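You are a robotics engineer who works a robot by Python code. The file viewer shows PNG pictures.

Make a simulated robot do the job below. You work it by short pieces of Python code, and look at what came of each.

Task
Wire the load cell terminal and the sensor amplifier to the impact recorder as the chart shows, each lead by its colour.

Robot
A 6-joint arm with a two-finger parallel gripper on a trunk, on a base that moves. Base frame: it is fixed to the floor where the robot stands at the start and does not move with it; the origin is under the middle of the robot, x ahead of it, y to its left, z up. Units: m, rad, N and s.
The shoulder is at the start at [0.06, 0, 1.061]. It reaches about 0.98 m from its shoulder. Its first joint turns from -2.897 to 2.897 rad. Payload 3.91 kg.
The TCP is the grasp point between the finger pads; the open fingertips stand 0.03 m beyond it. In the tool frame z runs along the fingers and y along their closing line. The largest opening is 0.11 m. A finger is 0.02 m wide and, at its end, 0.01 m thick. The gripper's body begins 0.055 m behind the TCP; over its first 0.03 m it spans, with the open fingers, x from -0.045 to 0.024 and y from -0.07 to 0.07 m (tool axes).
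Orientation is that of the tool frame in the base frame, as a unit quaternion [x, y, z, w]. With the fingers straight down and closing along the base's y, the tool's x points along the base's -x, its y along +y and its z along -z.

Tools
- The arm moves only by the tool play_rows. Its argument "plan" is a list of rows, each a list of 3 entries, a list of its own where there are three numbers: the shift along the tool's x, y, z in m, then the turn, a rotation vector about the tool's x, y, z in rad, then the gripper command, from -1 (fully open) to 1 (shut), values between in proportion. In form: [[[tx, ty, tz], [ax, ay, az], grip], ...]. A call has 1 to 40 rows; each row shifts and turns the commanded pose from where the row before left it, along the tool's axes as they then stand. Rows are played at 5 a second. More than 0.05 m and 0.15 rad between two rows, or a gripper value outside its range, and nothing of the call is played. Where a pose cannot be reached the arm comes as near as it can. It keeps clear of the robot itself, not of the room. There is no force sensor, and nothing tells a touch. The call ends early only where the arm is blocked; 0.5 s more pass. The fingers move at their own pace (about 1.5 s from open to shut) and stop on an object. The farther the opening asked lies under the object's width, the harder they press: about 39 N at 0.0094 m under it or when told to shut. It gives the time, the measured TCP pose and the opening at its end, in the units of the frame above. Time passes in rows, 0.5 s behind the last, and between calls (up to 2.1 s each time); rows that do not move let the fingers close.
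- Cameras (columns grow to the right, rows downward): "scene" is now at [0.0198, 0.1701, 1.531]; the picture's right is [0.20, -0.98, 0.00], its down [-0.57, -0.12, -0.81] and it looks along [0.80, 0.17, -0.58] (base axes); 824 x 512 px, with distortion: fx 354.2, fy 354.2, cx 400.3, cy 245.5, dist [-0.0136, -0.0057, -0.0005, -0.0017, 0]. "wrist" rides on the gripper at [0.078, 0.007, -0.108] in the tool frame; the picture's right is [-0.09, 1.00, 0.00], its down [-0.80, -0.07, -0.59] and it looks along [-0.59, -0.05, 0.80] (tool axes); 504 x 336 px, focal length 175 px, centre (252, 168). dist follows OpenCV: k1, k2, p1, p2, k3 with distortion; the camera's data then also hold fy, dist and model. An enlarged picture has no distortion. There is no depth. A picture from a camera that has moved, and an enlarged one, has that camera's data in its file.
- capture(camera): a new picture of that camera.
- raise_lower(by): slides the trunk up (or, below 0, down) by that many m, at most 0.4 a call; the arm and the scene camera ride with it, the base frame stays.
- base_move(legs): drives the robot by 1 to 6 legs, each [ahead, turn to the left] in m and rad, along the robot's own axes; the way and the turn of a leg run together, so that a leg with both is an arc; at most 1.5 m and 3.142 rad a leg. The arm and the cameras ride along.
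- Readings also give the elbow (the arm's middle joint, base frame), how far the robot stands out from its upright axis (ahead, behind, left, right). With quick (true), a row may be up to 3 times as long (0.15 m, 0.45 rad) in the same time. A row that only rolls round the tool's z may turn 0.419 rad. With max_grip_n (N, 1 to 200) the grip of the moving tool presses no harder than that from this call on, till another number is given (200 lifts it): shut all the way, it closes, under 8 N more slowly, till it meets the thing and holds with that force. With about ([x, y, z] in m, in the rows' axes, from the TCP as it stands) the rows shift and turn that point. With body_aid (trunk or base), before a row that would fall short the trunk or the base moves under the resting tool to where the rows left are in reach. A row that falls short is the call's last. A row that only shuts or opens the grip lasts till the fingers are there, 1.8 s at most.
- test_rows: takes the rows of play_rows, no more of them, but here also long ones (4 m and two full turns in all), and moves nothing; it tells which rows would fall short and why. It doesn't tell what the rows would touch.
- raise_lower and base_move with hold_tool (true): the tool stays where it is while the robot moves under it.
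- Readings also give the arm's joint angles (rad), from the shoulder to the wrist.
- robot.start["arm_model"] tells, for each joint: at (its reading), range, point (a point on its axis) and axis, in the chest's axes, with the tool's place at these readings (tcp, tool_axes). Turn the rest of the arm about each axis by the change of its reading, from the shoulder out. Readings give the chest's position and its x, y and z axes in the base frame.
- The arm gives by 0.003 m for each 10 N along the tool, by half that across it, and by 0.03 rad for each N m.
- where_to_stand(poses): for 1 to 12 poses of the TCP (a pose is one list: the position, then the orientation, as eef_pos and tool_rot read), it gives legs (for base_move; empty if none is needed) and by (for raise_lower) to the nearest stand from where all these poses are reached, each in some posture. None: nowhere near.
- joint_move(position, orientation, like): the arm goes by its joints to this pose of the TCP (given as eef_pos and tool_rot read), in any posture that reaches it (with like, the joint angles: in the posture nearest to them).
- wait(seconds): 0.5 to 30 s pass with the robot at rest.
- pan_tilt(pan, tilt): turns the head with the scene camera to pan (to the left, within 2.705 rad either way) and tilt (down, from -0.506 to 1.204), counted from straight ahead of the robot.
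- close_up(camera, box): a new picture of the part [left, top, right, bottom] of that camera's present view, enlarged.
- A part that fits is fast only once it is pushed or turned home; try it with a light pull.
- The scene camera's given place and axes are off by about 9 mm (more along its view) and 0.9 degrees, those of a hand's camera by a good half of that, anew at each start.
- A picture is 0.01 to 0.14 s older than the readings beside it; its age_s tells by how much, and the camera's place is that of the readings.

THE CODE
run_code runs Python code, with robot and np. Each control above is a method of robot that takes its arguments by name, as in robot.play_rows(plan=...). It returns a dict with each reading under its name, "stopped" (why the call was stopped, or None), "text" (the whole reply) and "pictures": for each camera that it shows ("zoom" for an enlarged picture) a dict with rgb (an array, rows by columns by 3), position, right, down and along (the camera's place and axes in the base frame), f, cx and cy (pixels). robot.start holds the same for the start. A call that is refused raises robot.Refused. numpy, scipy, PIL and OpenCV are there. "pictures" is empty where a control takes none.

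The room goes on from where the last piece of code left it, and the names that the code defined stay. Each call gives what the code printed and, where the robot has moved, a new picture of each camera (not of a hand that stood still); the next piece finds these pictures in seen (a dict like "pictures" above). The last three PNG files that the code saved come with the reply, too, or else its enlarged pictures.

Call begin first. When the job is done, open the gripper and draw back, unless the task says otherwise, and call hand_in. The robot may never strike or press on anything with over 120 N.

Request:
begin()

```text
The code runs in /workdir/runs/start0.
time: 0.0
eef_pos: [0.4179, -0.2561, 1.2192]
tool_rot: [0.0, 1.0, 0.001, 0.0]
gripper_width: 0.11
joint angles: [0.618, 0.077, 0.0, 1.682, 0.0, 1.381, -0.618]
elbow: [0.1136, -0.0373, 1.4554]
trunk travel left (down, up): [-0.486, 0.124]
robot x, y, heading: [0.0032, 0.0002, 0.002]
stands out: [0.472, 0.26, 0.263, 0.325]
chest position: [-0.0, -0.0007, 1.0596]
chest axes: [[1.0, 0.0, -0.0001], [0.0, 1.0, 0.0], [0.0001, 0.0, 1.0]]
head pan, tilt: [0.206, 0.62]
at 0 s; pictures: scene, wrist
```

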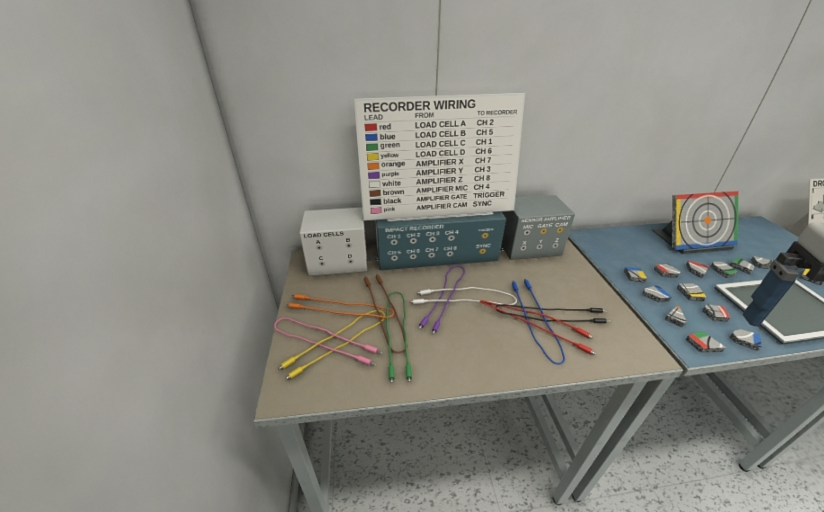

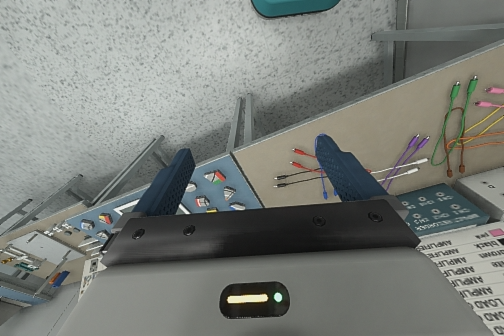

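```python
import json
from PIL import Image
print({k:v for k,v in robot.start.items() if k not in('pictures',)})
for k,p in robot.start['pictures'].items():
    print(k,{a:b for a,b in p.items() if a!='rgb'})
r=robot.close_up(camera='scene',box=[340,85,540,225])
Image.fromarray(r['pictures']['zoom']['rgb']).save('a.png')
print({a:b for a,b in r['pictures']['zoom'].items() if a!='rgb'}, r['pictures']['zoom']['rgb'].shape)
r=robot.close_up(camera='scene',box=[290,180,590,290])
Image.fromarray(r['pictures']['zoom']['rgb']).save('b.png')
r=robot.close_up(camera='scene',box=[260,240,630,400])
Image.fromarray(r['pictures']['zoom']['rgb']).save('c.png')
```

```text
{'stopped': None, 'text': 'time: 0.0\neef_pos: [0.4179, -0.2561, 1.2192]\ntool_rot: [0.0, 1.0, 0.001, 0.0]\ngripper_width: 0.11\njoint angles: [0.618, 0.077, 0.0, 1.682, 0.0, 1.381, -0.618]\nelbow: [0.1136, -0.0373, 1.4554]\ntrunk travel left (down, up): [-0.486, 0.124]\nrobot x, y, heading: [0.0032, 0.0002, 0.002]\nstands out: [0.472, 0.26, 0.263, 0.325]\nchest position: [-0.0, -0.0007, 1.0596]\nchest axes: [[1.0, 0.0, -0.0001], [0.0, 1.0, 0.0], [0.0001, 0.0, 1.0]]\nhead pan, tilt: [0.206, 0.62]', 'time': 0.0, 'eef_pos': [0.4179, -0.2561, 1.2192], 'tool_rot': [0.0, 1.0, 0.001, 0.0], 'gripper_width': 0.11, 'joint angles': [0.618, 0.077, 0.0, 1.682, 0.0, 1.381, -0.618], 'elbow': [0.1136, -0.0373, 1.4554], 'trunk travel left (down, up)': [-0.486, 0.124], 'robot x, y, heading': [0.0032, 0.0002, 0.002], 'stands out': [0.472, 0.26, 0.263, 0.325], 'chest position': [-0.0, -0.0007, 1.0596], 'chest axes': [[1.0, 0.0, -0.0001], [0.0, 1.0, 0.0], [0.0001, 0.0, 1.0]], 'head pan, tilt': [0.206, 0.62], 'arm_model': {'at': [0.61837, 0.07714, 0.0, 1.68302, 0.0, 1.38143, -0.61837], 'range': [[-2.86234, 2.86234], [-1.46608, 2.05949],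 [0.0, 0.0], [0.03491, 2.56563], [-2.86234, 2.86234], [-2.00713, 2.00713], [-3.00197, 3.00197]], 'point': [[0.0599, 0.0, -0.1598], [0.0599, 0.0, 0.0002], [0.0675, -0.0054, 0.1198], [0.1157, -0.0397, 0.3961], [0.2163, -0.1113, 0.4109], [0.4176, -0.2545, 0.3635], [0.4176, -0.2545, 0.2935]], 'axis': [[0.0001, 0.0, -1.0], [0.5798, 0.8148, 0.0], [0.0, 0.0, 0.0], [0.5798, 0.8148, 0.0], [0.8002, -0.5694, -0.1882], [0.5798, 0.8148, 0.0], [0.0, 0.0, -1.0]], 'slides': [False, False, False, False, False, False, False], 'tcp': [0.4176, -0.2545, 0.1585], 'tool_axes': [[-1.0, 0.0, 0.0], [0.0, 1.0, 0.0], [0.0, 0.0, -1.0]]}}
scene {'position': array([0.0198, 0.1701, 1.531 ]), 'right': array([ 0.2043, -0.9789,  0.    ]), 'down': array([-0.5686, -0.1186, -0.814 ]), 'along': array([ 0.7968,  0.1663, -0.5809]), 'f': 354.2, 'cx': 400.3, 'cy': 245.5, 'fy': 354.2, 'dist': array([-0.0136, -0.0057, -0.0005, -0.0017,  0.    ]), 'model': 'radial', 'age_s': 0.017}
wrist {'position': array([ 0.3393, -0.2477,  1.3267]), 'right': array([ 8.830e-02,  9.961e-01, -3.000e-04]), 'down': array([ 0.8003, -0.0707,  0.5953]), 'along': array([ 0.593 , -0.0527, -0.8035]), 'f': 174.6, 'cx': 252.0, 'cy': 168.0, 'age_s': 0.051}
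{'position': array([0.0198, 0.1701, 1.531 ]), 'right': array([ 0.2043, -0.9789,  0.    ]), 'down': array([-0.5686, -0.1186, -0.814 ]), 'along': array([ 0.7968,  0.1663, -0.5809]), 'f': 1283.5, 'cx': 265.9, 'cy': 585.0, 'age_s': 0.017} (511, 824, 3)
at 0 s; pictures: a.png, b.png, c.png
```

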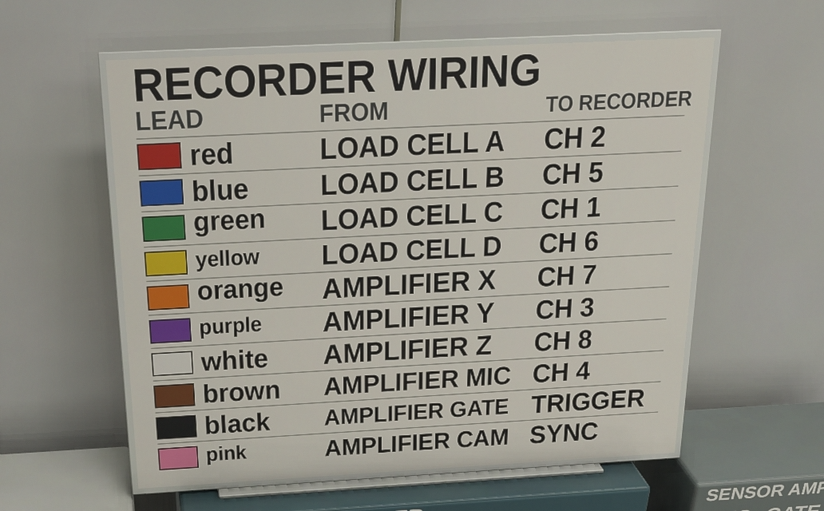

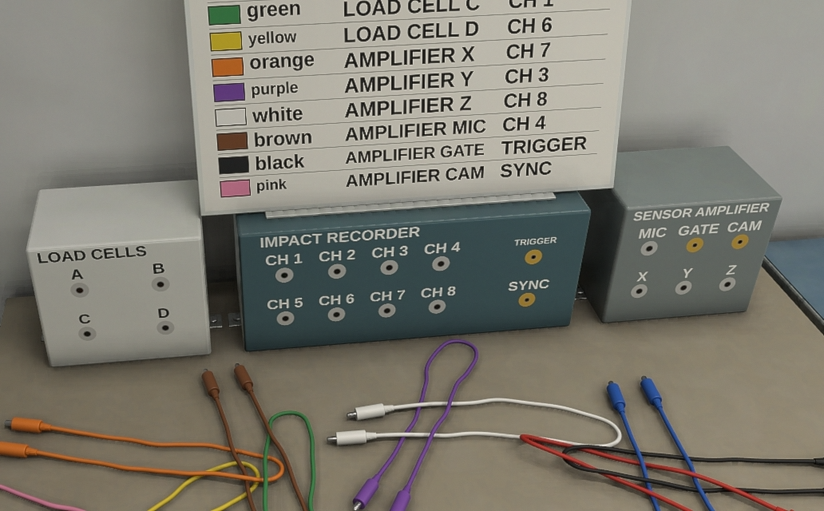

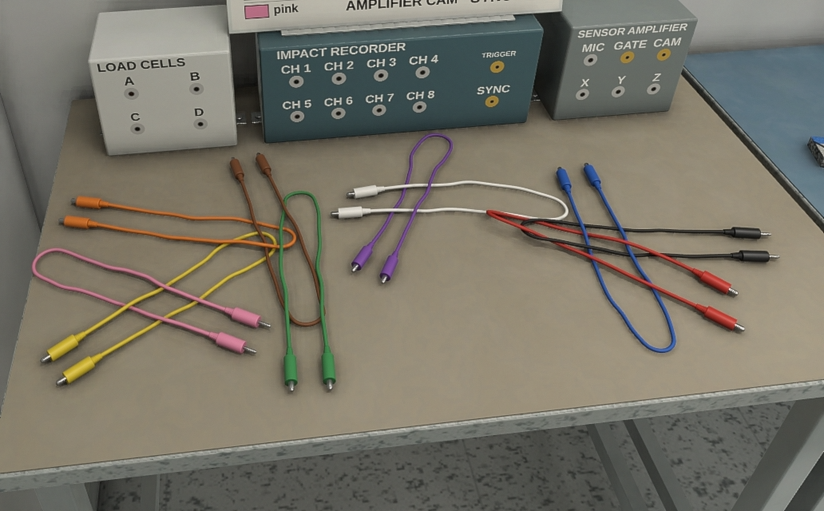

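```python
import time, cv2
from scipy.spatial.transform import Rotation as Rot
np.set_printoptions(precision=4,suppress=True,linewidth=160)
def ray(p,u,v):
    f=p['f']; fy=p.get('fy',f)
    if 'dist' in p and p['dist'] is not None:
        K=np.array([[f,0,p['cx']],[0,fy,p['cy']],[0,0,1.]])
        x,y=cv2.undistortPoints(np.array([[[u,v]]],float),K,np.array(p['dist'],float))[0,0]
    else:
        x,y=(u-p['cx'])/f,(v-p['cy'])/fy
    d=np.array(p['right'])*x+np.array(p['down'])*y+np.array(p['along'])
    return np.array(p['position'],float),d/np.linalg.norm(d)
def proj(p,X):
    X=np.atleast_2d(X)-np.array(p['position'])
    c=np.stack([X@p['right'],X@p['down'],X@p['along']],1)
    f=p['f']; fy=p.get('fy',f)
    K=np.array([[f,0,p['cx']],[0,fy,p['cy']],[0,0,1.]])
    d=np.array(p['dist'],float) if p.get('dist') is not None else np.zeros(5)
    return cv2.projectPoints(c,np.zeros(3),np.zeros(3),K,d)[0][:,0]
def tri(rays):
    A=np.zeros((3,3));b=np.zeros(3)
    for o,d in rays:
        M=np.eye(3)-np.outer(d,d);A+=M;b+=M@o
    X=np.linalg.solve(A,b)
    return X,[np.linalg.norm(np.cross(X-o,d)) for o,d in rays]
def onz(p,u,v,z):
    o,d=ray(p,u,v);return o+d*(z-o[2])/d[2]
S=robot.start['pictures']['scene'];W=robot.start['pictures']['wrist']
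for s,w in [((685,372),(231,152)),((393,379),(458,84)),((409,379),(476,77)),((592,353),(294,150)),((420,327),(416,137))]:
    print(tri([ray(S,*s),ray(W,*w)]))
r=robot.close_up(camera='wrist',box=[230,30,504,215])
Image.fromarray(r['pictures']['zoom']['rgb']).save('a.png')
print(r['pictures']['zoom']['rgb'].shape)
r=robot.close_up(camera='scene',box=[265,265,435,390])
Image.fromarray(r['pictures']['zoom']['rgb']).save('b.png')
r=robot.close_up(camera='scene',box=[440,260,620,375])
Image.fromarray(r['pictures']['zoom']['rgb']).save('c.png')
```

```text
(array([ 0.598 , -0.3381,  0.874 ]), [np.float64(0.009265174414158294), np.float64(0.009265174414158433)])
(array([0.4813, 0.2833, 0.8245]), [np.float64(0.0018746564416549053), np.float64(0.001874656441655067)])
(array([0.4481, 0.2418, 0.8907]), [np.float64(0.004694115341352724), np.float64(0.004694115341352604)])
(array([ 0.6086, -0.1494,  0.8755]), [np.float64(0.007171108609705021), np.float64(0.0071711086097051594)])
(array([0.6356, 0.2464, 0.8277]), [np.float64(0.0030813081002890753), np.float64(0.0030813081002891945)])
(336, 504, 3)
at 0 s; pictures: a.png, b.png, c.png
```

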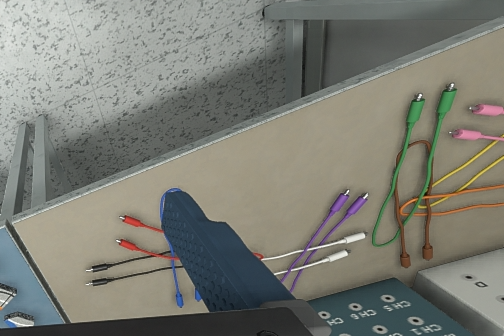

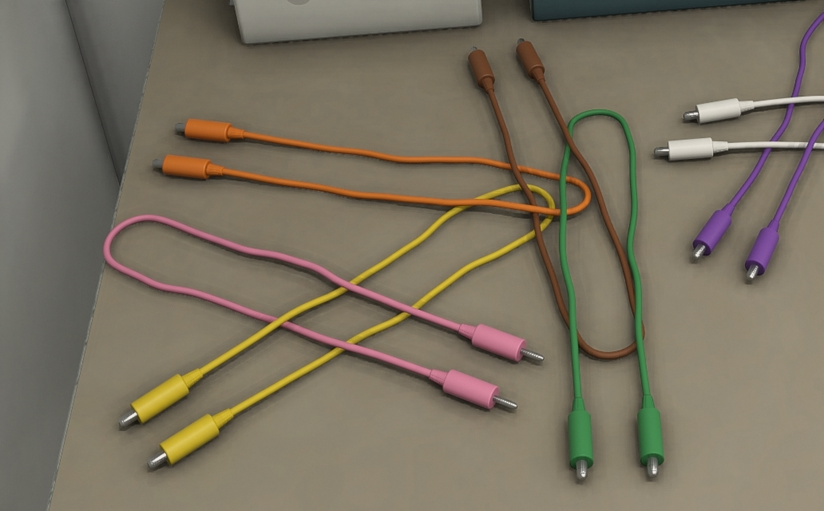

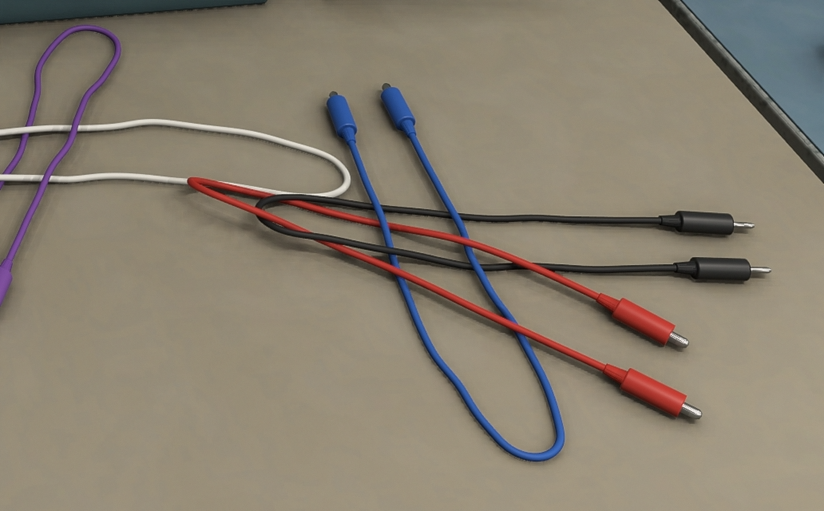

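```python
for z in (0.82,0.85,0.88):
    print(z)
    for n,uv in dict(FL=(255,421),FR=(683,371),BL=(293,251),LC_l=(308,275),LC_r=(366,271),R_l=(380,269),R_r=(498,259),A_l=(511,258),A_r=(562,254)).items():
        print(n,onz(S,*uv,z))
r=robot.pan_tilt(pan=0.3,tilt=1.15)
print(r['text'])
Image.fromarray(robot.capture(camera='scene')['pictures']['scene']['rgb']).save('a.png')
r=robot.pan_tilt(pan=1.3,tilt=0.8)
Image.fromarray(robot.capture(camera='scene')['pictures']['scene']['rgb']).save('b.png')
r=robot.pan_tilt(pan=-1.0,tilt=0.8)
Image.fromarray(robot.capture(camera='scene')['pictures']['scene']['rgb']).save('c.png')
r=robot.pan_tilt(pan=0.3,tilt=0.7)
```

```text
0.82
FL [0.329  0.5378 0.82  ]
FR [ 0.6357 -0.3769  0.82  ]
BL [0.8895 0.7222 0.82  ]
LC_l [0.7828 0.621  0.82  ]
LC_r [0.8382 0.4509 0.82  ]
R_l [0.8567 0.4103 0.82  ]
R_r [0.9858 0.0435 0.82  ]
A_l [1.0001 0.0013 0.82  ]
A_r [ 1.0578 -0.1684  0.82  ]
0.85
FL [0.316  0.5223 0.85  ]
FR [ 0.6097 -0.3539  0.85  ]
BL [0.8528 0.6989 0.85  ]
LC_l [0.7506 0.602  0.85  ]
LC_r [0.8036 0.439  0.85  ]
R_l [0.8214 0.4002 0.85  ]
R_r [0.9451 0.0489 0.85  ]
A_l [0.9588 0.0084 0.85  ]
A_r [ 1.014  -0.1541  0.85  ]
0.88
FL [0.3029 0.5068 0.88  ]
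FR [ 0.5837 -0.3308  0.88  ]
BL [0.8161 0.6756 0.88  ]
LC_l [0.7184 0.583  0.88  ]
LC_r [0.7691 0.4272 0.88  ]
R_l [0.7861 0.3901 0.88  ]
R_r [0.9043 0.0542 0.88  ]
A_l [0.9174 0.0155 0.88  ]
A_r [ 0.9702 -0.1398  0.88  ]
time: 1.4
eef_pos: [0.4179, -0.2561, 1.2192]
tool_rot: [0.0, 1.0, 0.001, 0.0]
gripper_width: 0.11
joint angles: [0.618, 0.077, 0.0, 1.682, 0.0, 1.381, -0.618]
elbow: [0.1136, -0.0373, 1.4554]
trunk travel left (down, up): [-0.486, 0.124]
robot x, y, heading: [0.0032, 0.0002, 0.002]
stands out: [0.472, 0.26, 0.263, 0.325]
chest position: [-0.0, -0.0007, 1.0596]
chest axes: [[1.0, 0.0, -0.0001], [0.0, 1.0, 0.0], [0.0001, 0.0, 1.0]]
head pan, tilt: [0.302, 1.148]
at 7 s; pictures: scene, wrist, a.png, b.png, c.png
```

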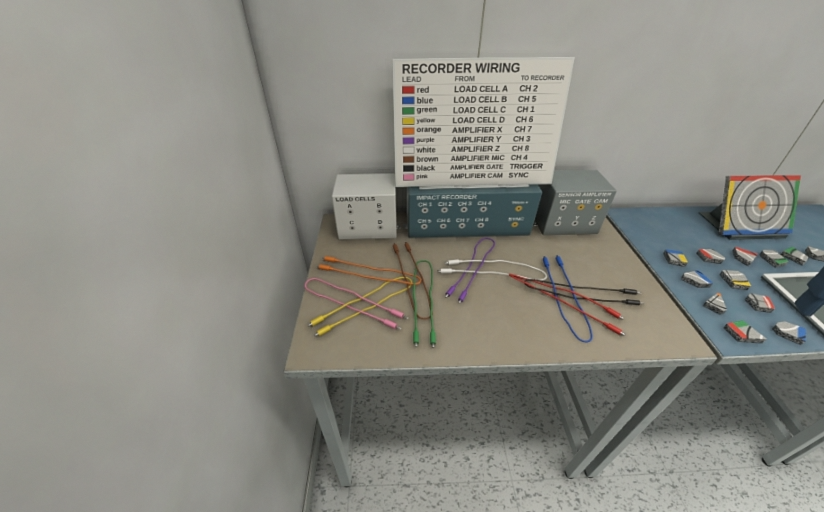

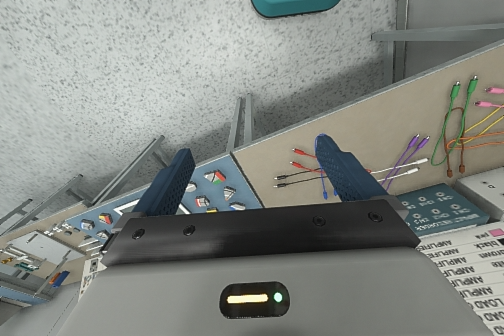

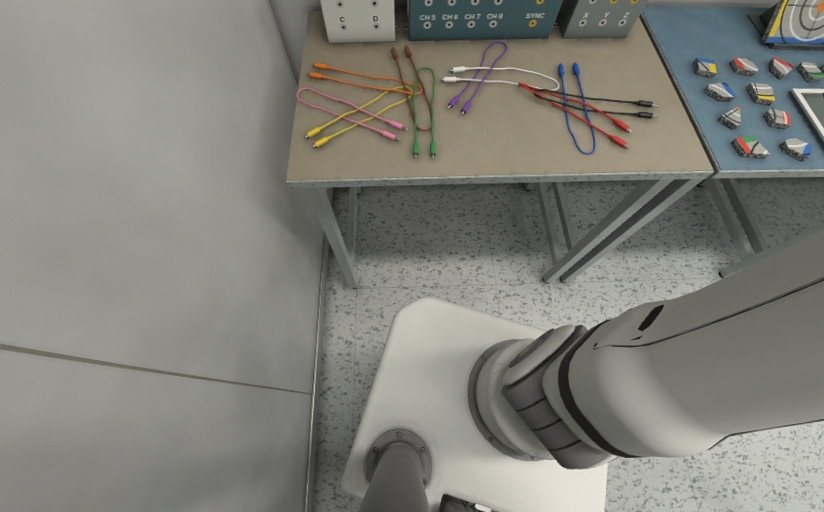

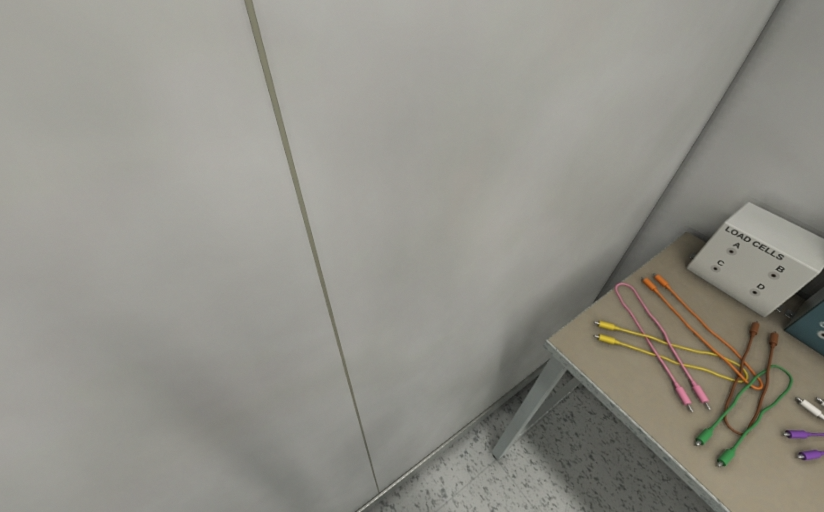

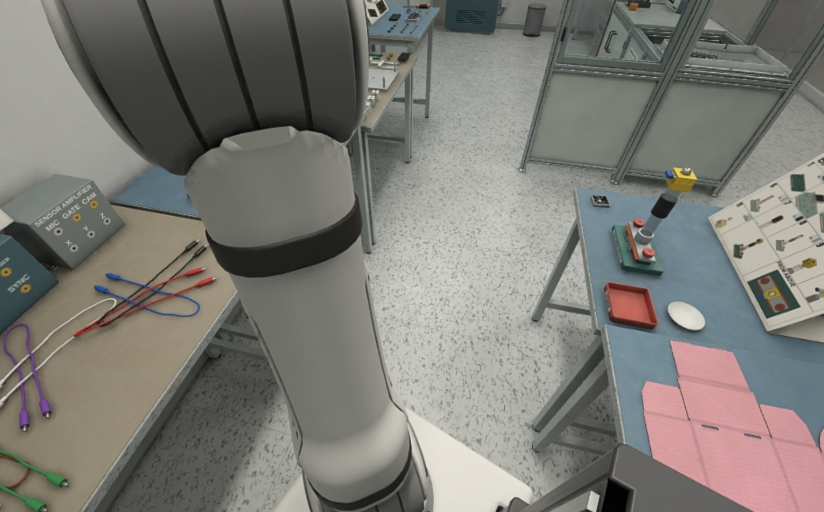

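```python
def cap(c): return robot.capture(camera=c)['pictures'][c]
def save(p,n): Image.fromarray(p['rgb'] if isinstance(p,dict) else p).save(n)
r=robot.pan_tilt(pan=2.4,tilt=1.0); pa=cap('scene'); save(pa,'a.png')
r=robot.pan_tilt(pan=-2.2,tilt=1.0); pb=cap('scene'); save(pb,'b.png')
r=robot.pan_tilt(pan=0.3,tilt=1.15); pc=cap('scene'); save(pc,'c.png')
print(onz(pc,310,400,0),onz(pc,325,260,0),onz(pc,352,286,0),onz(pc,548,281,0))
for z in (0.85,0.9): print(onz(pc,428,297,z),onz(pc,400,312,z),onz(pc,344,480,z))
print(onz(pc,288,181,0.85),onz(pc,714,173,0.85))
```

```text
[-0.1056  0.505   0.    ] [0.4526 0.668  0.    ] [0.3734 0.5091 0.    ] [ 0.6482 -0.3108  0.    ]
[0.173  0.1729 0.85  ] [0.131  0.2142 0.85  ] [-0.1429  0.2192  0.85  ]
[0.1582 0.1726 0.9   ] [0.1195 0.2106 0.9   ] [-0.1328  0.2152  0.9   ]
[0.3319 0.5272 0.85  ] [ 0.6294 -0.3608  0.85  ]
at 17 s; pictures: scene, wrist, a.png, b.png, c.png
```

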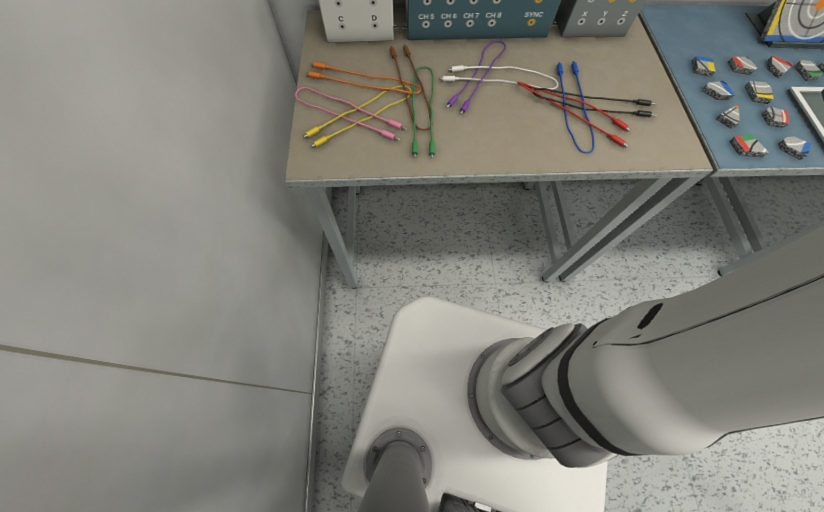

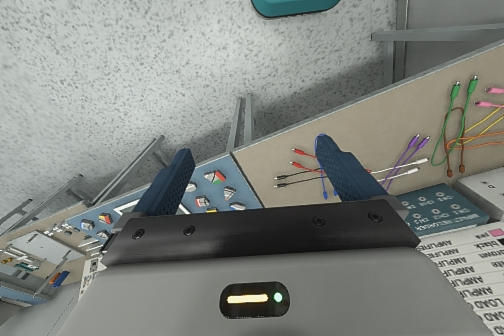

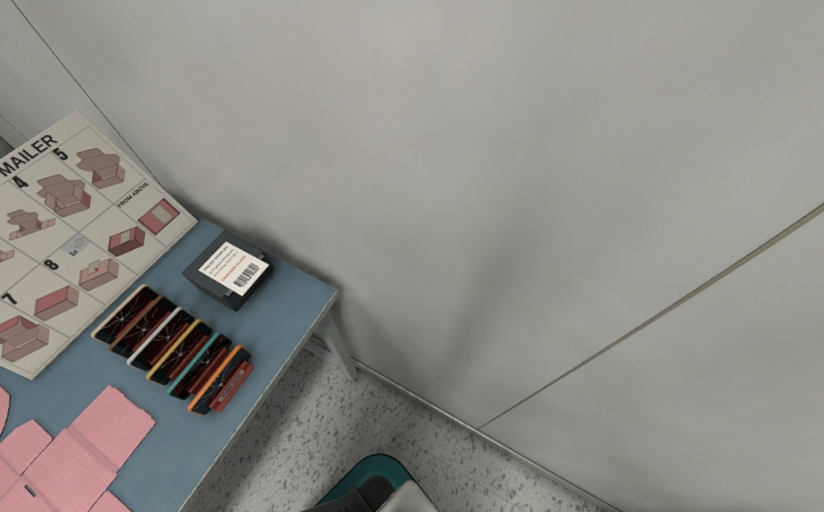

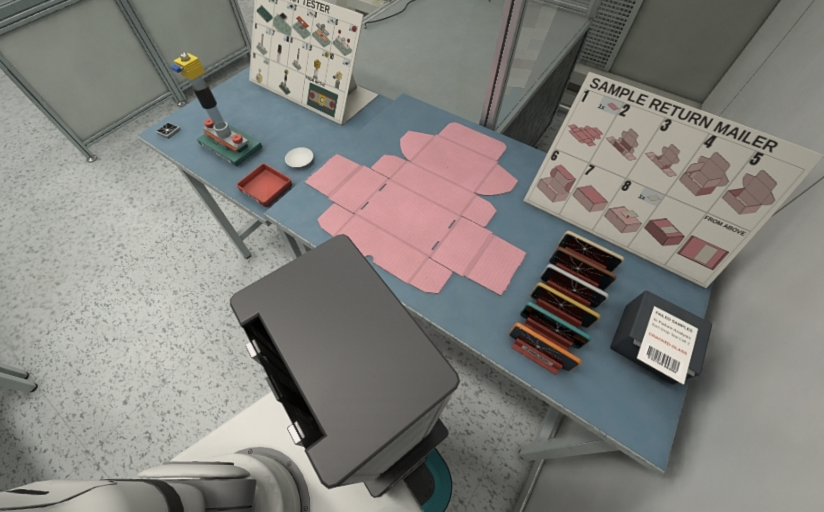

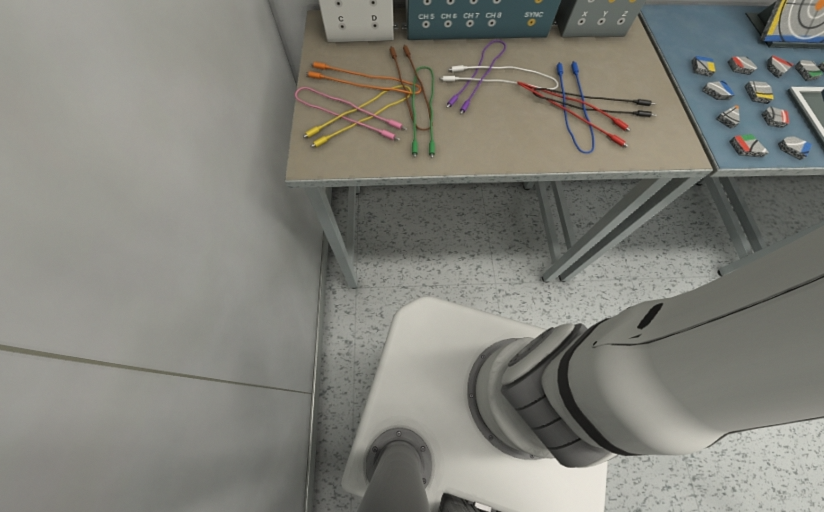

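```python
print(onz(pb,665,472,0.85),onz(pb,440,335,0.85))
r=robot.base_move(legs=[[0.08,0],[0,0.322],[0.07,0]])
print(r['text'])
r=robot.pan_tilt(pan=-0.2,tilt=0.85)
```

```text
[-0.4534  0.338   0.85  ] [-0.3097 -0.0428  0.85  ]
time: 20.0
eef_pos: [0.622, -0.0846, 1.2195]
tool_rot: [-0.163, 0.987, 0.0, 0.0]
gripper_width: 0.11
joint angles: [0.62, 0.077, 0.0, 1.682, 0.0, 1.382, -0.62]
elbow: [0.2661, 0.0213, 1.4567]
trunk travel left (down, up): [-0.486, 0.124]
robot x, y, heading: [0.1475, 0.0213, 0.329]
stands out: [0.471, 0.26, 0.263, 0.325]
chest position: [0.1451, 0.0218, 1.0615]
chest axes: [[0.947, 0.3214, 0.0003], [-0.3214, 0.947, -0.0001], [-0.0003, -0.0001, 1.0]]
head pan, tilt: [0.298, 1.15]
at 21 s; pictures: scene, wrist
```

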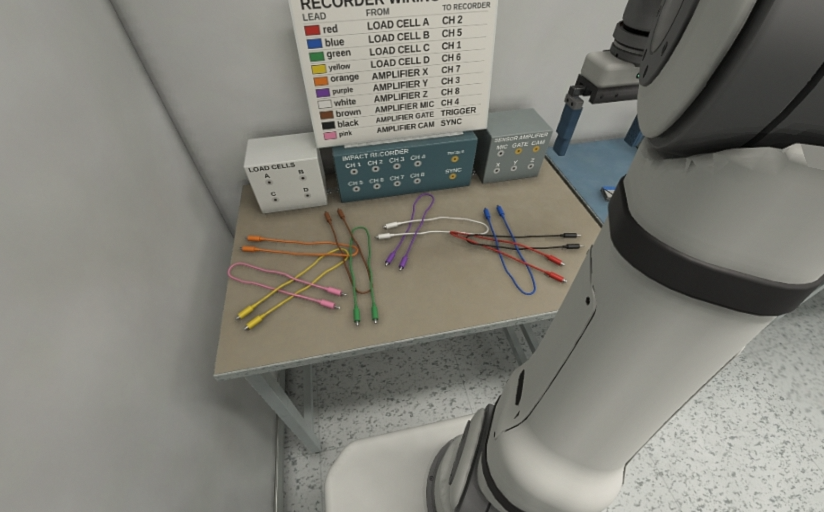

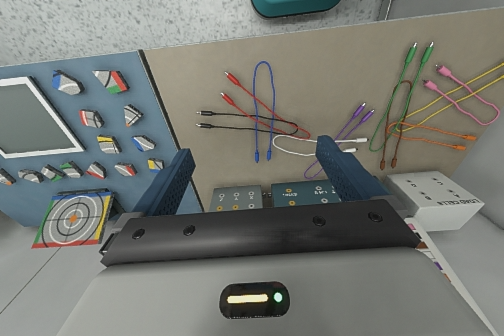

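```python
TH=0.325
RT=Rot.from_euler('z',TH).as_matrix()   # table frame -> base frame
AM=robot.start['arm_model']
Q0=np.array(AM['at']);AX=np.array(AM['axis']);PT=np.array(AM['point']);RNG=np.array(AM['range'])
def fk_chest(q):
    R=np.eye(3);t=np.zeros(3);axs=[];pts=[]
    for i in range(7):
        axs.append(R@AX[i]);pts.append(R@PT[i]+t)
        if i==2: continue
        Ri=Rot.from_rotvec(AX[i]/np.linalg.norm(AX[i])*(q[i]-Q0[i])).as_matrix()
        t=R@(PT[i]-Ri@PT[i])+t;R=R@Ri
    return R@np.array(AM['tcp'])+t,R@np.array(AM['tool_axes']).T,np.array(axs),np.array(pts)
class St: pass
st=St(); st.log=[]
def upd(r):
    st.r=r; st.p=RT.T@np.array(r['eef_pos']); st.R=RT.T@Rot.from_quat(r['tool_rot']).as_matrix()
    st.q=np.array(r['joint angles']); st.w=r['gripper_width']
    st.cp=RT.T@np.array(r['chest position']); st.cR=RT.T@np.array(r['chest axes']).T
    return r
def fk(q):
    p,R,a,pt=fk_chest(q); return st.cR@p+st.cp, st.cR@R, a@st.cR.T, pt@st.cR.T+st.cp
IDX=[0,1,3,4,5,6]
def ik(p,R,q,n=60):
    q=np.array(q,float)
    for _ in range(n):
        pp,RR,a,pt=fk(q)
        e=np.r_[p-pp,0.3*Rot.from_matrix(R@RR.T).as_rotvec()]
        if np.linalg.norm(e)<1e-5: break
        J=np.array([np.r_[np.cross(a[i],pp-pt[i]),0.3*a[i]] for i in IDX]).T
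        dq=np.linalg.solve(J.T@J+1e-5*np.eye(6),J.T@e)
        q[IDX]+=dq*min(1,0.3/np.abs(dq).max())
    return q,np.linalg.norm(e)
def margin(q): return min(min(q[i]-RNG[i,0],RNG[i,1]-q[i]) for i in IDX)
def Rtool(yaw,pitch):
    # fingers point along heading yaw, pitch below the horizontal (deg); camera on the near/lower side
    p=np.radians(pitch)
    z=np.array([np.cos(p),0,-np.sin(p)]);y=np.array([0,1.,0]);x=np.cross(y,z)
    return Rot.from_euler('z',yaw,degrees=True).as_matrix()@np.stack([x,y,z],1)
def toT(p):
    p=dict(p)
    for k in('position','right','down','along'): p[k]=RT.T@np.array(p[k],float)
    return p
def cap(c): return toT(robot.capture(camera=c)['pictures'][c])
def zoom(c,box): return toT(robot.close_up(camera=c,box=[int(round(b)) for b in box])['pictures']['zoom'])
def rows_to(p0,R0,p1,R1,g,step=0.03,astep=0.1):
    rv=Rot.from_matrix(R0.T@R1).as_rotvec()
    n=int(max(1,np.ceil(np.linalg.norm(p1-p0)/step),np.ceil(np.linalg.norm(rv)/astep)))
    rows=[];poses=[];Rc=R0
    for i in range(n):
        rows.append([list(map(float,Rc.T@(p1-p0)/n)),list(map(float,rv/n)),float(g)])
        Rc=R0@Rot.from_rotvec(rv*(i+1)/n).as_matrix();poses.append((p0+(p1-p0)*(i+1)/n,Rc))
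    return rows,poses
r=upd(robot.wait(seconds=0.5))
st.pc=st.p.copy();st.Rc=st.R.copy();st.g=-1
print(st.p,st.R,fk(st.q)[:2])
def path(wps,step=0.03,astep=0.1,check=True,**kw):
    rows=[];poses=[];p0,R0=st.pc,st.Rc
    for p1,R1 in wps:
        p1=np.array(p1,float)
        a,b=rows_to(p0,R0,p1,R1,st.g,step,astep);rows+=a;poses+=b;p0,R0=p1,R1
    if check:
        q=st.q.copy()
        for i,(p,R) in enumerate(poses):
            q2,e=ik(p,R,q)
            if e>1e-3 or margin(q2)<0.02 or np.abs(q2-q).max()>0.6: raise RuntimeError(f'row {i} of {len(poses)} bad: e={e:.4f} q={q2} from {q}')
            q=q2
    for i in range(0,len(rows),40):
        r=upd(robot.play_rows(plan=rows[i:i+40],**kw))
        st.pc,st.Rc=poses[min(i+40,len(rows))-1]
        if r['stopped']:
            print('STOPPED',r['stopped'],r['text']); st.pc=st.p.copy();st.Rc=st.R.copy()
            raise RuntimeError('stopped')
    return r
def go(p,R=None,**kw): return path([(p,st.Rc if R is None else R)],**kw)
def err(): return 'p',st.p,'dp(mm)',np.round((st.p-st.pc)*1000,1),'dR(mrad)',np.round(Rot.from_matrix(st.R@st.Rc.T).as_rotvec()*1000,1),'w',st.w,'q',st.q,'cz',round(st.cp[2],4)
r=go([0.62,-0.05,1.10],Rtool(0,80)); print(*err()); print(r['text']); print(r['pictures'].keys())
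```

```text
[ 0.5629 -0.2789  1.2193] [[-1.     -0.0023  0.    ]
 [-0.0023  1.      0.    ]
 [ 0.      0.     -1.    ]] (array([ 0.5627, -0.28  ,  1.2204]), array([[-1.    , -0.0021,  0.0004],
       [-0.0021,  1.    , -0.0003],
       [-0.0004, -0.0003, -1.    ]]))
p [ 0.6208 -0.0502  1.0987] dp(mm) [ 0.8 -0.2 -1.3] dR(mrad) [ 0.5  4.  -0.3] w 0.11 q [ 0.068  0.017  0.     2.096  0.012  0.857 -0.07 ] cz 1.0615
time: 24.1
eef_pos: [0.6043, 0.1506, 1.0987]
tool_rot: [-0.161, 0.983, 0.014, 0.084]
gripper_width: 0.11
joint angles: [0.068, 0.017, 0.0, 2.096, 0.012, 0.857, -0.07]
elbow: [0.2459, 0.0523, 1.4615]
joints allow a turn about the tool's z of: [2.967, -2.793]
trunk travel left (down, up): [-0.486, 0.124]
robot x, y, heading: [0.1475, 0.0213, 0.329]
stands out: [0.51, 0.26, 0.263, 0.263]
chest position: [0.1455, 0.0217, 1.0615]
chest axes: [[0.947, 0.3213, 0.0], [-0.3213, 0.947, 0.0002], [0.0001, -0.0002, 1.0]]
head pan, tilt: [-0.199, 0.85]
dict_keys([])
at 24 s; pictures: scene, wrist
```

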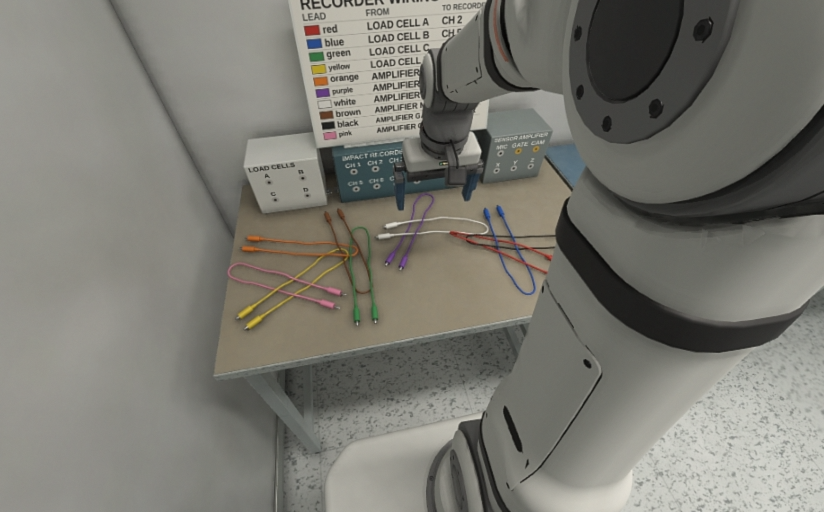

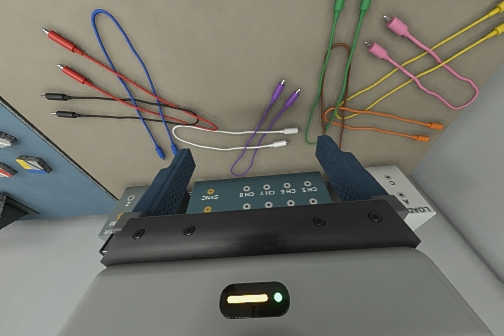

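```python
r=go([0.72,-0.05,1.0],Rtool(0,55)); print(*err())
w=cap('wrist')
print(st.R.T@(w['position']-st.p), st.R.T@w['right'],st.R.T@w['down'],st.R.T@w['along'],w['f'])
z=zoom('wrist',[150,90,350,220]); print({a:b for a,b in z.items() if a!='rgb'},z['rgb'].shape)
save(np.ascontiguousarray(z['rgb'][::-1,::-1]),'a.png')
z=zoom('scene',[380,120,500,220]); save(z,'b.png')
```

```text
p [ 0.7186 -0.0512  1.0015] dp(mm) [-1.4 -1.2  1.5] dR(mrad) [-2.   1.7  2.9] w 0.11 q [ 0.065  0.264  0.     2.217  0.562  0.065 -0.614] cz 1.0615
[ 0.0786  0.0057 -0.1065] [-0.0892  0.996   0.0027] [-0.8008 -0.0701 -0.5948] [-0.5922 -0.0552  0.8039] 174.6
{'position': array([ 0.5931, -0.0458,  1.0438]), 'right': array([0.0718, 0.9963, 0.0468]), 'down': array([ 0.3166, -0.0673,  0.9462]), 'along': array([ 0.9459, -0.0531, -0.3203]), 'f': 439.9, 'cx': 257.0, 'cy': 200.8, 'age_s': 0.048} (336, 504, 3)
at 26 s; pictures: scene, wrist, a.png, b.png
```

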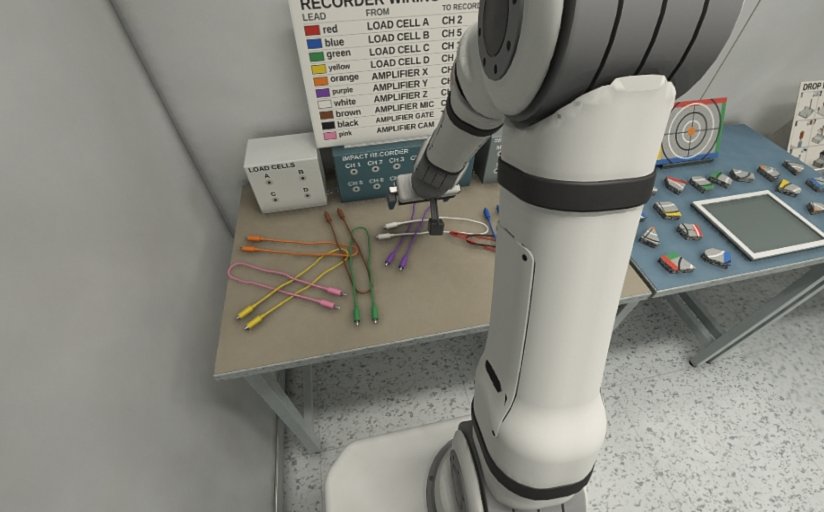

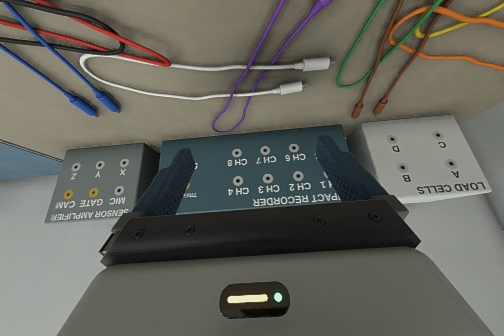

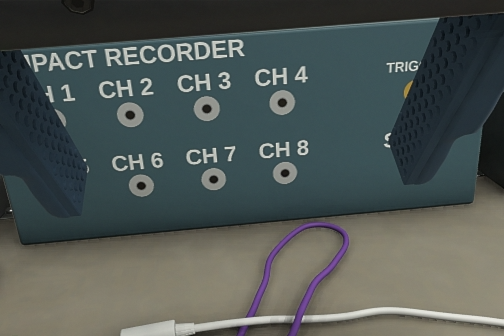

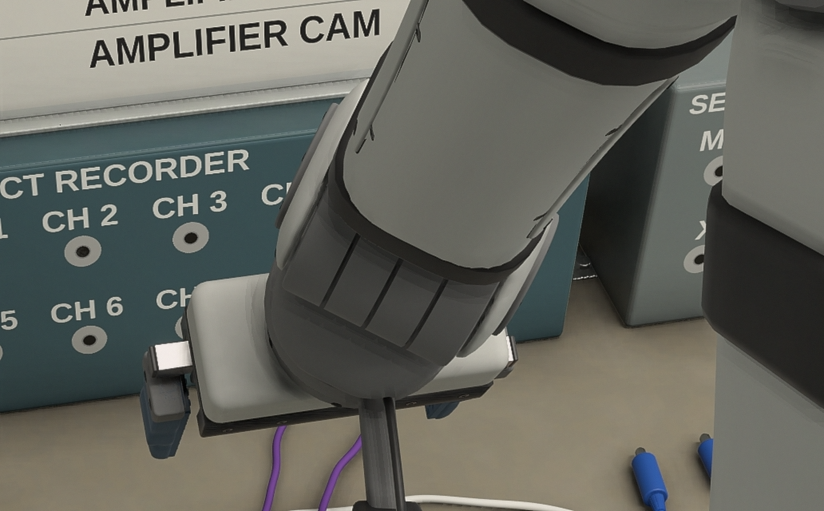

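```python
S=toT(seen['scene']);W=toT(seen['wrist'])
for n,s,w_ in [('A',(269,182),(451,163)),('B',(303,178),(403,167)),('C',(275,200),(438,135)),('D',(307,195),(393,138)),('CH2',(375,168),(298,176)),('CH3',(396,166),(268,178)),('CH6',(377,186),(294,148))]:
    print(n,tri([ray(S,*s),ray(W,*w_)]))
for n,s,w_ in [('white1',(386,226),(302,86)),('white2',(380,237),(330,63)),('brown',(327,213),(377,113)),('LCbl',(262,212),(452,114)),('LCbr',(326,206),(362,123))]:
    print(n,tri([ray(S,*s),ray(W,*w_)]))
r=go([0.72,-0.05,1.05],Rtool(0,65)); print(*err())
r=upd(robot.raise_lower(by=-0.12,hold_tool=True)); print(r['text']); print(*err())
```

```text
A (array([0.9072, 0.2902, 0.9518]), [np.float64(0.0015439319268269317), np.float64(0.0015439319268269565)])
B (array([0.904 , 0.2059, 0.9541]), [np.float64(0.001887327435491086), np.float64(0.0018873274354910346)])
C (array([0.9072, 0.2903, 0.8942]), [np.float64(0.0029488707178951155), np.float64(0.0029488707178951744)])
D (array([0.907 , 0.2076, 0.8954]), [np.float64(0.0013011712000938636), np.float64(0.0013011712000940308)])
CH2 (array([0.9033, 0.0216, 0.9585]), [np.float64(0.0024465832022775246), np.float64(0.002446583202277729)])
CH3 (array([ 0.8976, -0.0328,  0.9605]), [np.float64(0.0025130204457219463), np.float64(0.002513020445721951)])
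CH6 (array([0.8975, 0.0201, 0.9045]), [np.float64(0.0027617328312370946), np.float64(0.0027617328312373093)])
white1 (array([0.7869, 0.0177, 0.8624]), [np.float64(0.002567478359795255), np.float64(0.002567478359795288)])
white2 (array([0.747 , 0.04  , 0.8691]), [np.float64(0.003407636004469725), np.float64(0.003407636004469696)])
brown (array([0.8645, 0.1625, 0.8636]), [np.float64(0.0030278689614663596), np.float64(0.0030278689614662646)])
LCbl (array([0.9134, 0.3365, 0.8507]), [np.float64(0.0004436096213538965), np.float64(0.00044360962135368164)])
LCbr (array([0.9083, 0.1635, 0.8527]), [np.float64(0.005459191896693472), np.float64(0.005459191896693569)])
p [ 0.7188 -0.0505  1.0491] dp(mm) [-1.2 -0.5 -0.9] dR(mrad) [-2.9 -2.5  1.6] w 0.11 q [ 0.059  0.208  0.     2.061  0.058  0.436 -0.108] cz 1.0614
time: 29.2
eef_pos: [0.6984, 0.1815, 1.0504]
tool_rot: [-0.159, 0.963, 0.034, 0.216]
gripper_width: 0.11
joint angles: [0.061, 0.082, 0.0, 1.869, 0.037, 0.752, -0.082]
elbow: [0.2689, 0.0588, 1.337]
trunk travel left (down, up): [-0.366, 0.244]
robot x, y, heading: [0.1475, 0.0213, 0.329]
stands out: [0.596, 0.26, 0.263, 0.263]
chest position: [0.1448, 0.0232, 0.9411]
chest axes: [[0.947, 0.3213, -0.0001], [-0.3213, 0.947, 0.0], [0.0001, 0.0, 1.0]]
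head pan, tilt: [-0.199, 0.85]
p [ 0.7198 -0.051   1.0504] dp(mm) [-0.2 -1.   0.4] dR(mrad) [-3.2 -4.4  1.6] w 0.11 q [ 0.061  0.082  0.     1.869  0.037  0.752 -0.082] cz 0.9411
at 29 s; pictures: scene, wrist
```

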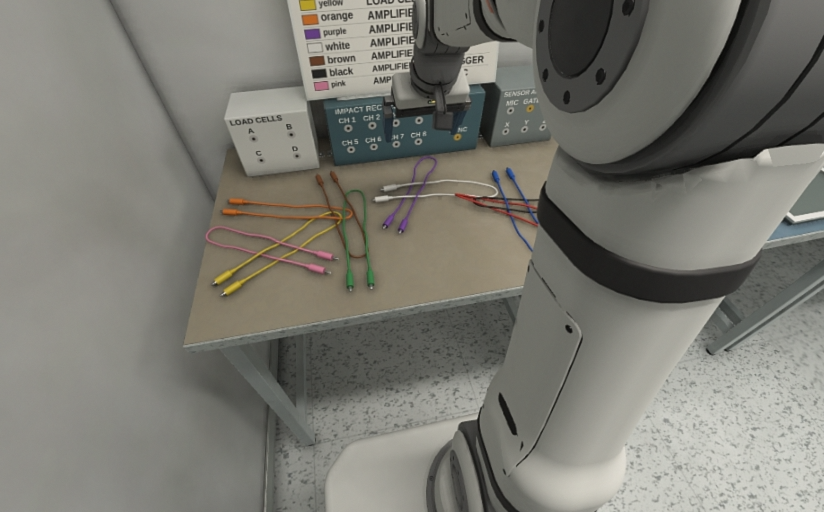

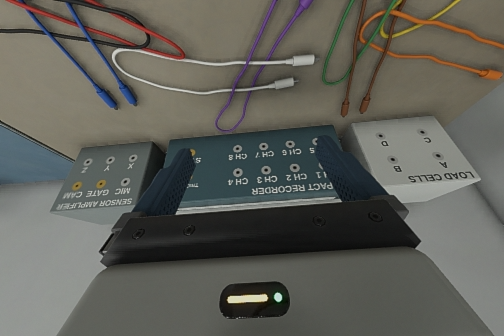

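```python
def onx(p,u,v,x):
    o,d=ray(p,u,v);return o+d*(x-o[0])/d[0]
SOCK={}
for n,uv in dict(A=(451,163),B=(403,167),C=(438,135),D=(393,138),CH2=(298,176),CH3=(268,178),CH4=(237,180),CH6=(294,148),CH7=(265,150),CH8=(237,153),X=(124,163),Y=(99,165),Z=(75,167),MIC=(120,190),GATE=(94,192),CAM=(68,194)).items():
    SOCK[n]=onx(W,*uv,0.905)
SOCK['CH1']=2*SOCK['CH2']-SOCK['CH3'];SOCK['CH5']=2*SOCK['CH6']-SOCK['CH7']
S2=toT(seen['scene'])
d=SOCK['CH8']-onx(S,418,180,0.905)
SOCK['SYNC']=onx(S,453,176,0.905)+d;SOCK['TRIG']=onx(S,455,159,0.905)+d
for k,v in SOCK.items(): print(k,v)
r=go([0.76,-0.05,0.97],Rtool(0,58)); print(*err())
w=cap('wrist')
ims=[]
for n in ['CH7','CH3','D','X']:
    u,v=proj(w,SOCK[n])[0]
    z=zoom('wrist',[u-42,v-28,u+42,v+28]); ims.append(z['rgb']); print(z['f'],z['cx'],z['cy'],u,v)
save(np.vstack([np.hstack(ims[:2]),np.hstack(ims[2:])]),'a.png')
```

```text
A [0.905  0.2862 0.9538]
B [0.905  0.205  0.9554]
C [0.905  0.285  0.8982]
D [0.905  0.2049 0.8976]
CH2 [0.905  0.0199 0.9595]
CH3 [ 0.905  -0.0348  0.9597]
CH4 [ 0.905  -0.0923  0.9597]
CH6 [0.905  0.0196 0.9033]
CH7 [ 0.905  -0.0363  0.9031]
CH8 [ 0.905  -0.0912  0.9052]
X [ 0.905  -0.3215  0.9092]
Y [ 0.905  -0.3745  0.9096]
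Z [ 0.905  -0.4262  0.9102]
MIC [ 0.905  -0.3186  0.9646]
GATE [ 0.905  -0.371   0.9653]
CAM [ 0.905  -0.4242  0.966 ]
CH1 [0.905  0.0746 0.9594]
CH5 [0.905  0.0754 0.9036]
SYNC [ 0.905  -0.1915  0.9038]
TRIG [ 0.905  -0.1906  0.9601]
p [ 0.7591 -0.0496  0.9694] dp(mm) [-0.9  0.4 -0.6] dR(mrad) [-4.1  2.3  4.1] w 0.11 q [ 0.054  0.215  0.     1.967  0.065  0.405 -0.108] cz 0.9411
1047.3 174.0 210.0 265.2015885713406 161.34406902870398
1047.3 150.0 6.0 268.71811264280325 194.52033753760693
1047.3 -726.0 288.0 414.59980586231205 147.96180159127763
1047.3 1146.0 120.0 102.50075768241575 175.6653754385203
at 30 s; pictures: scene, wrist, a.png
```

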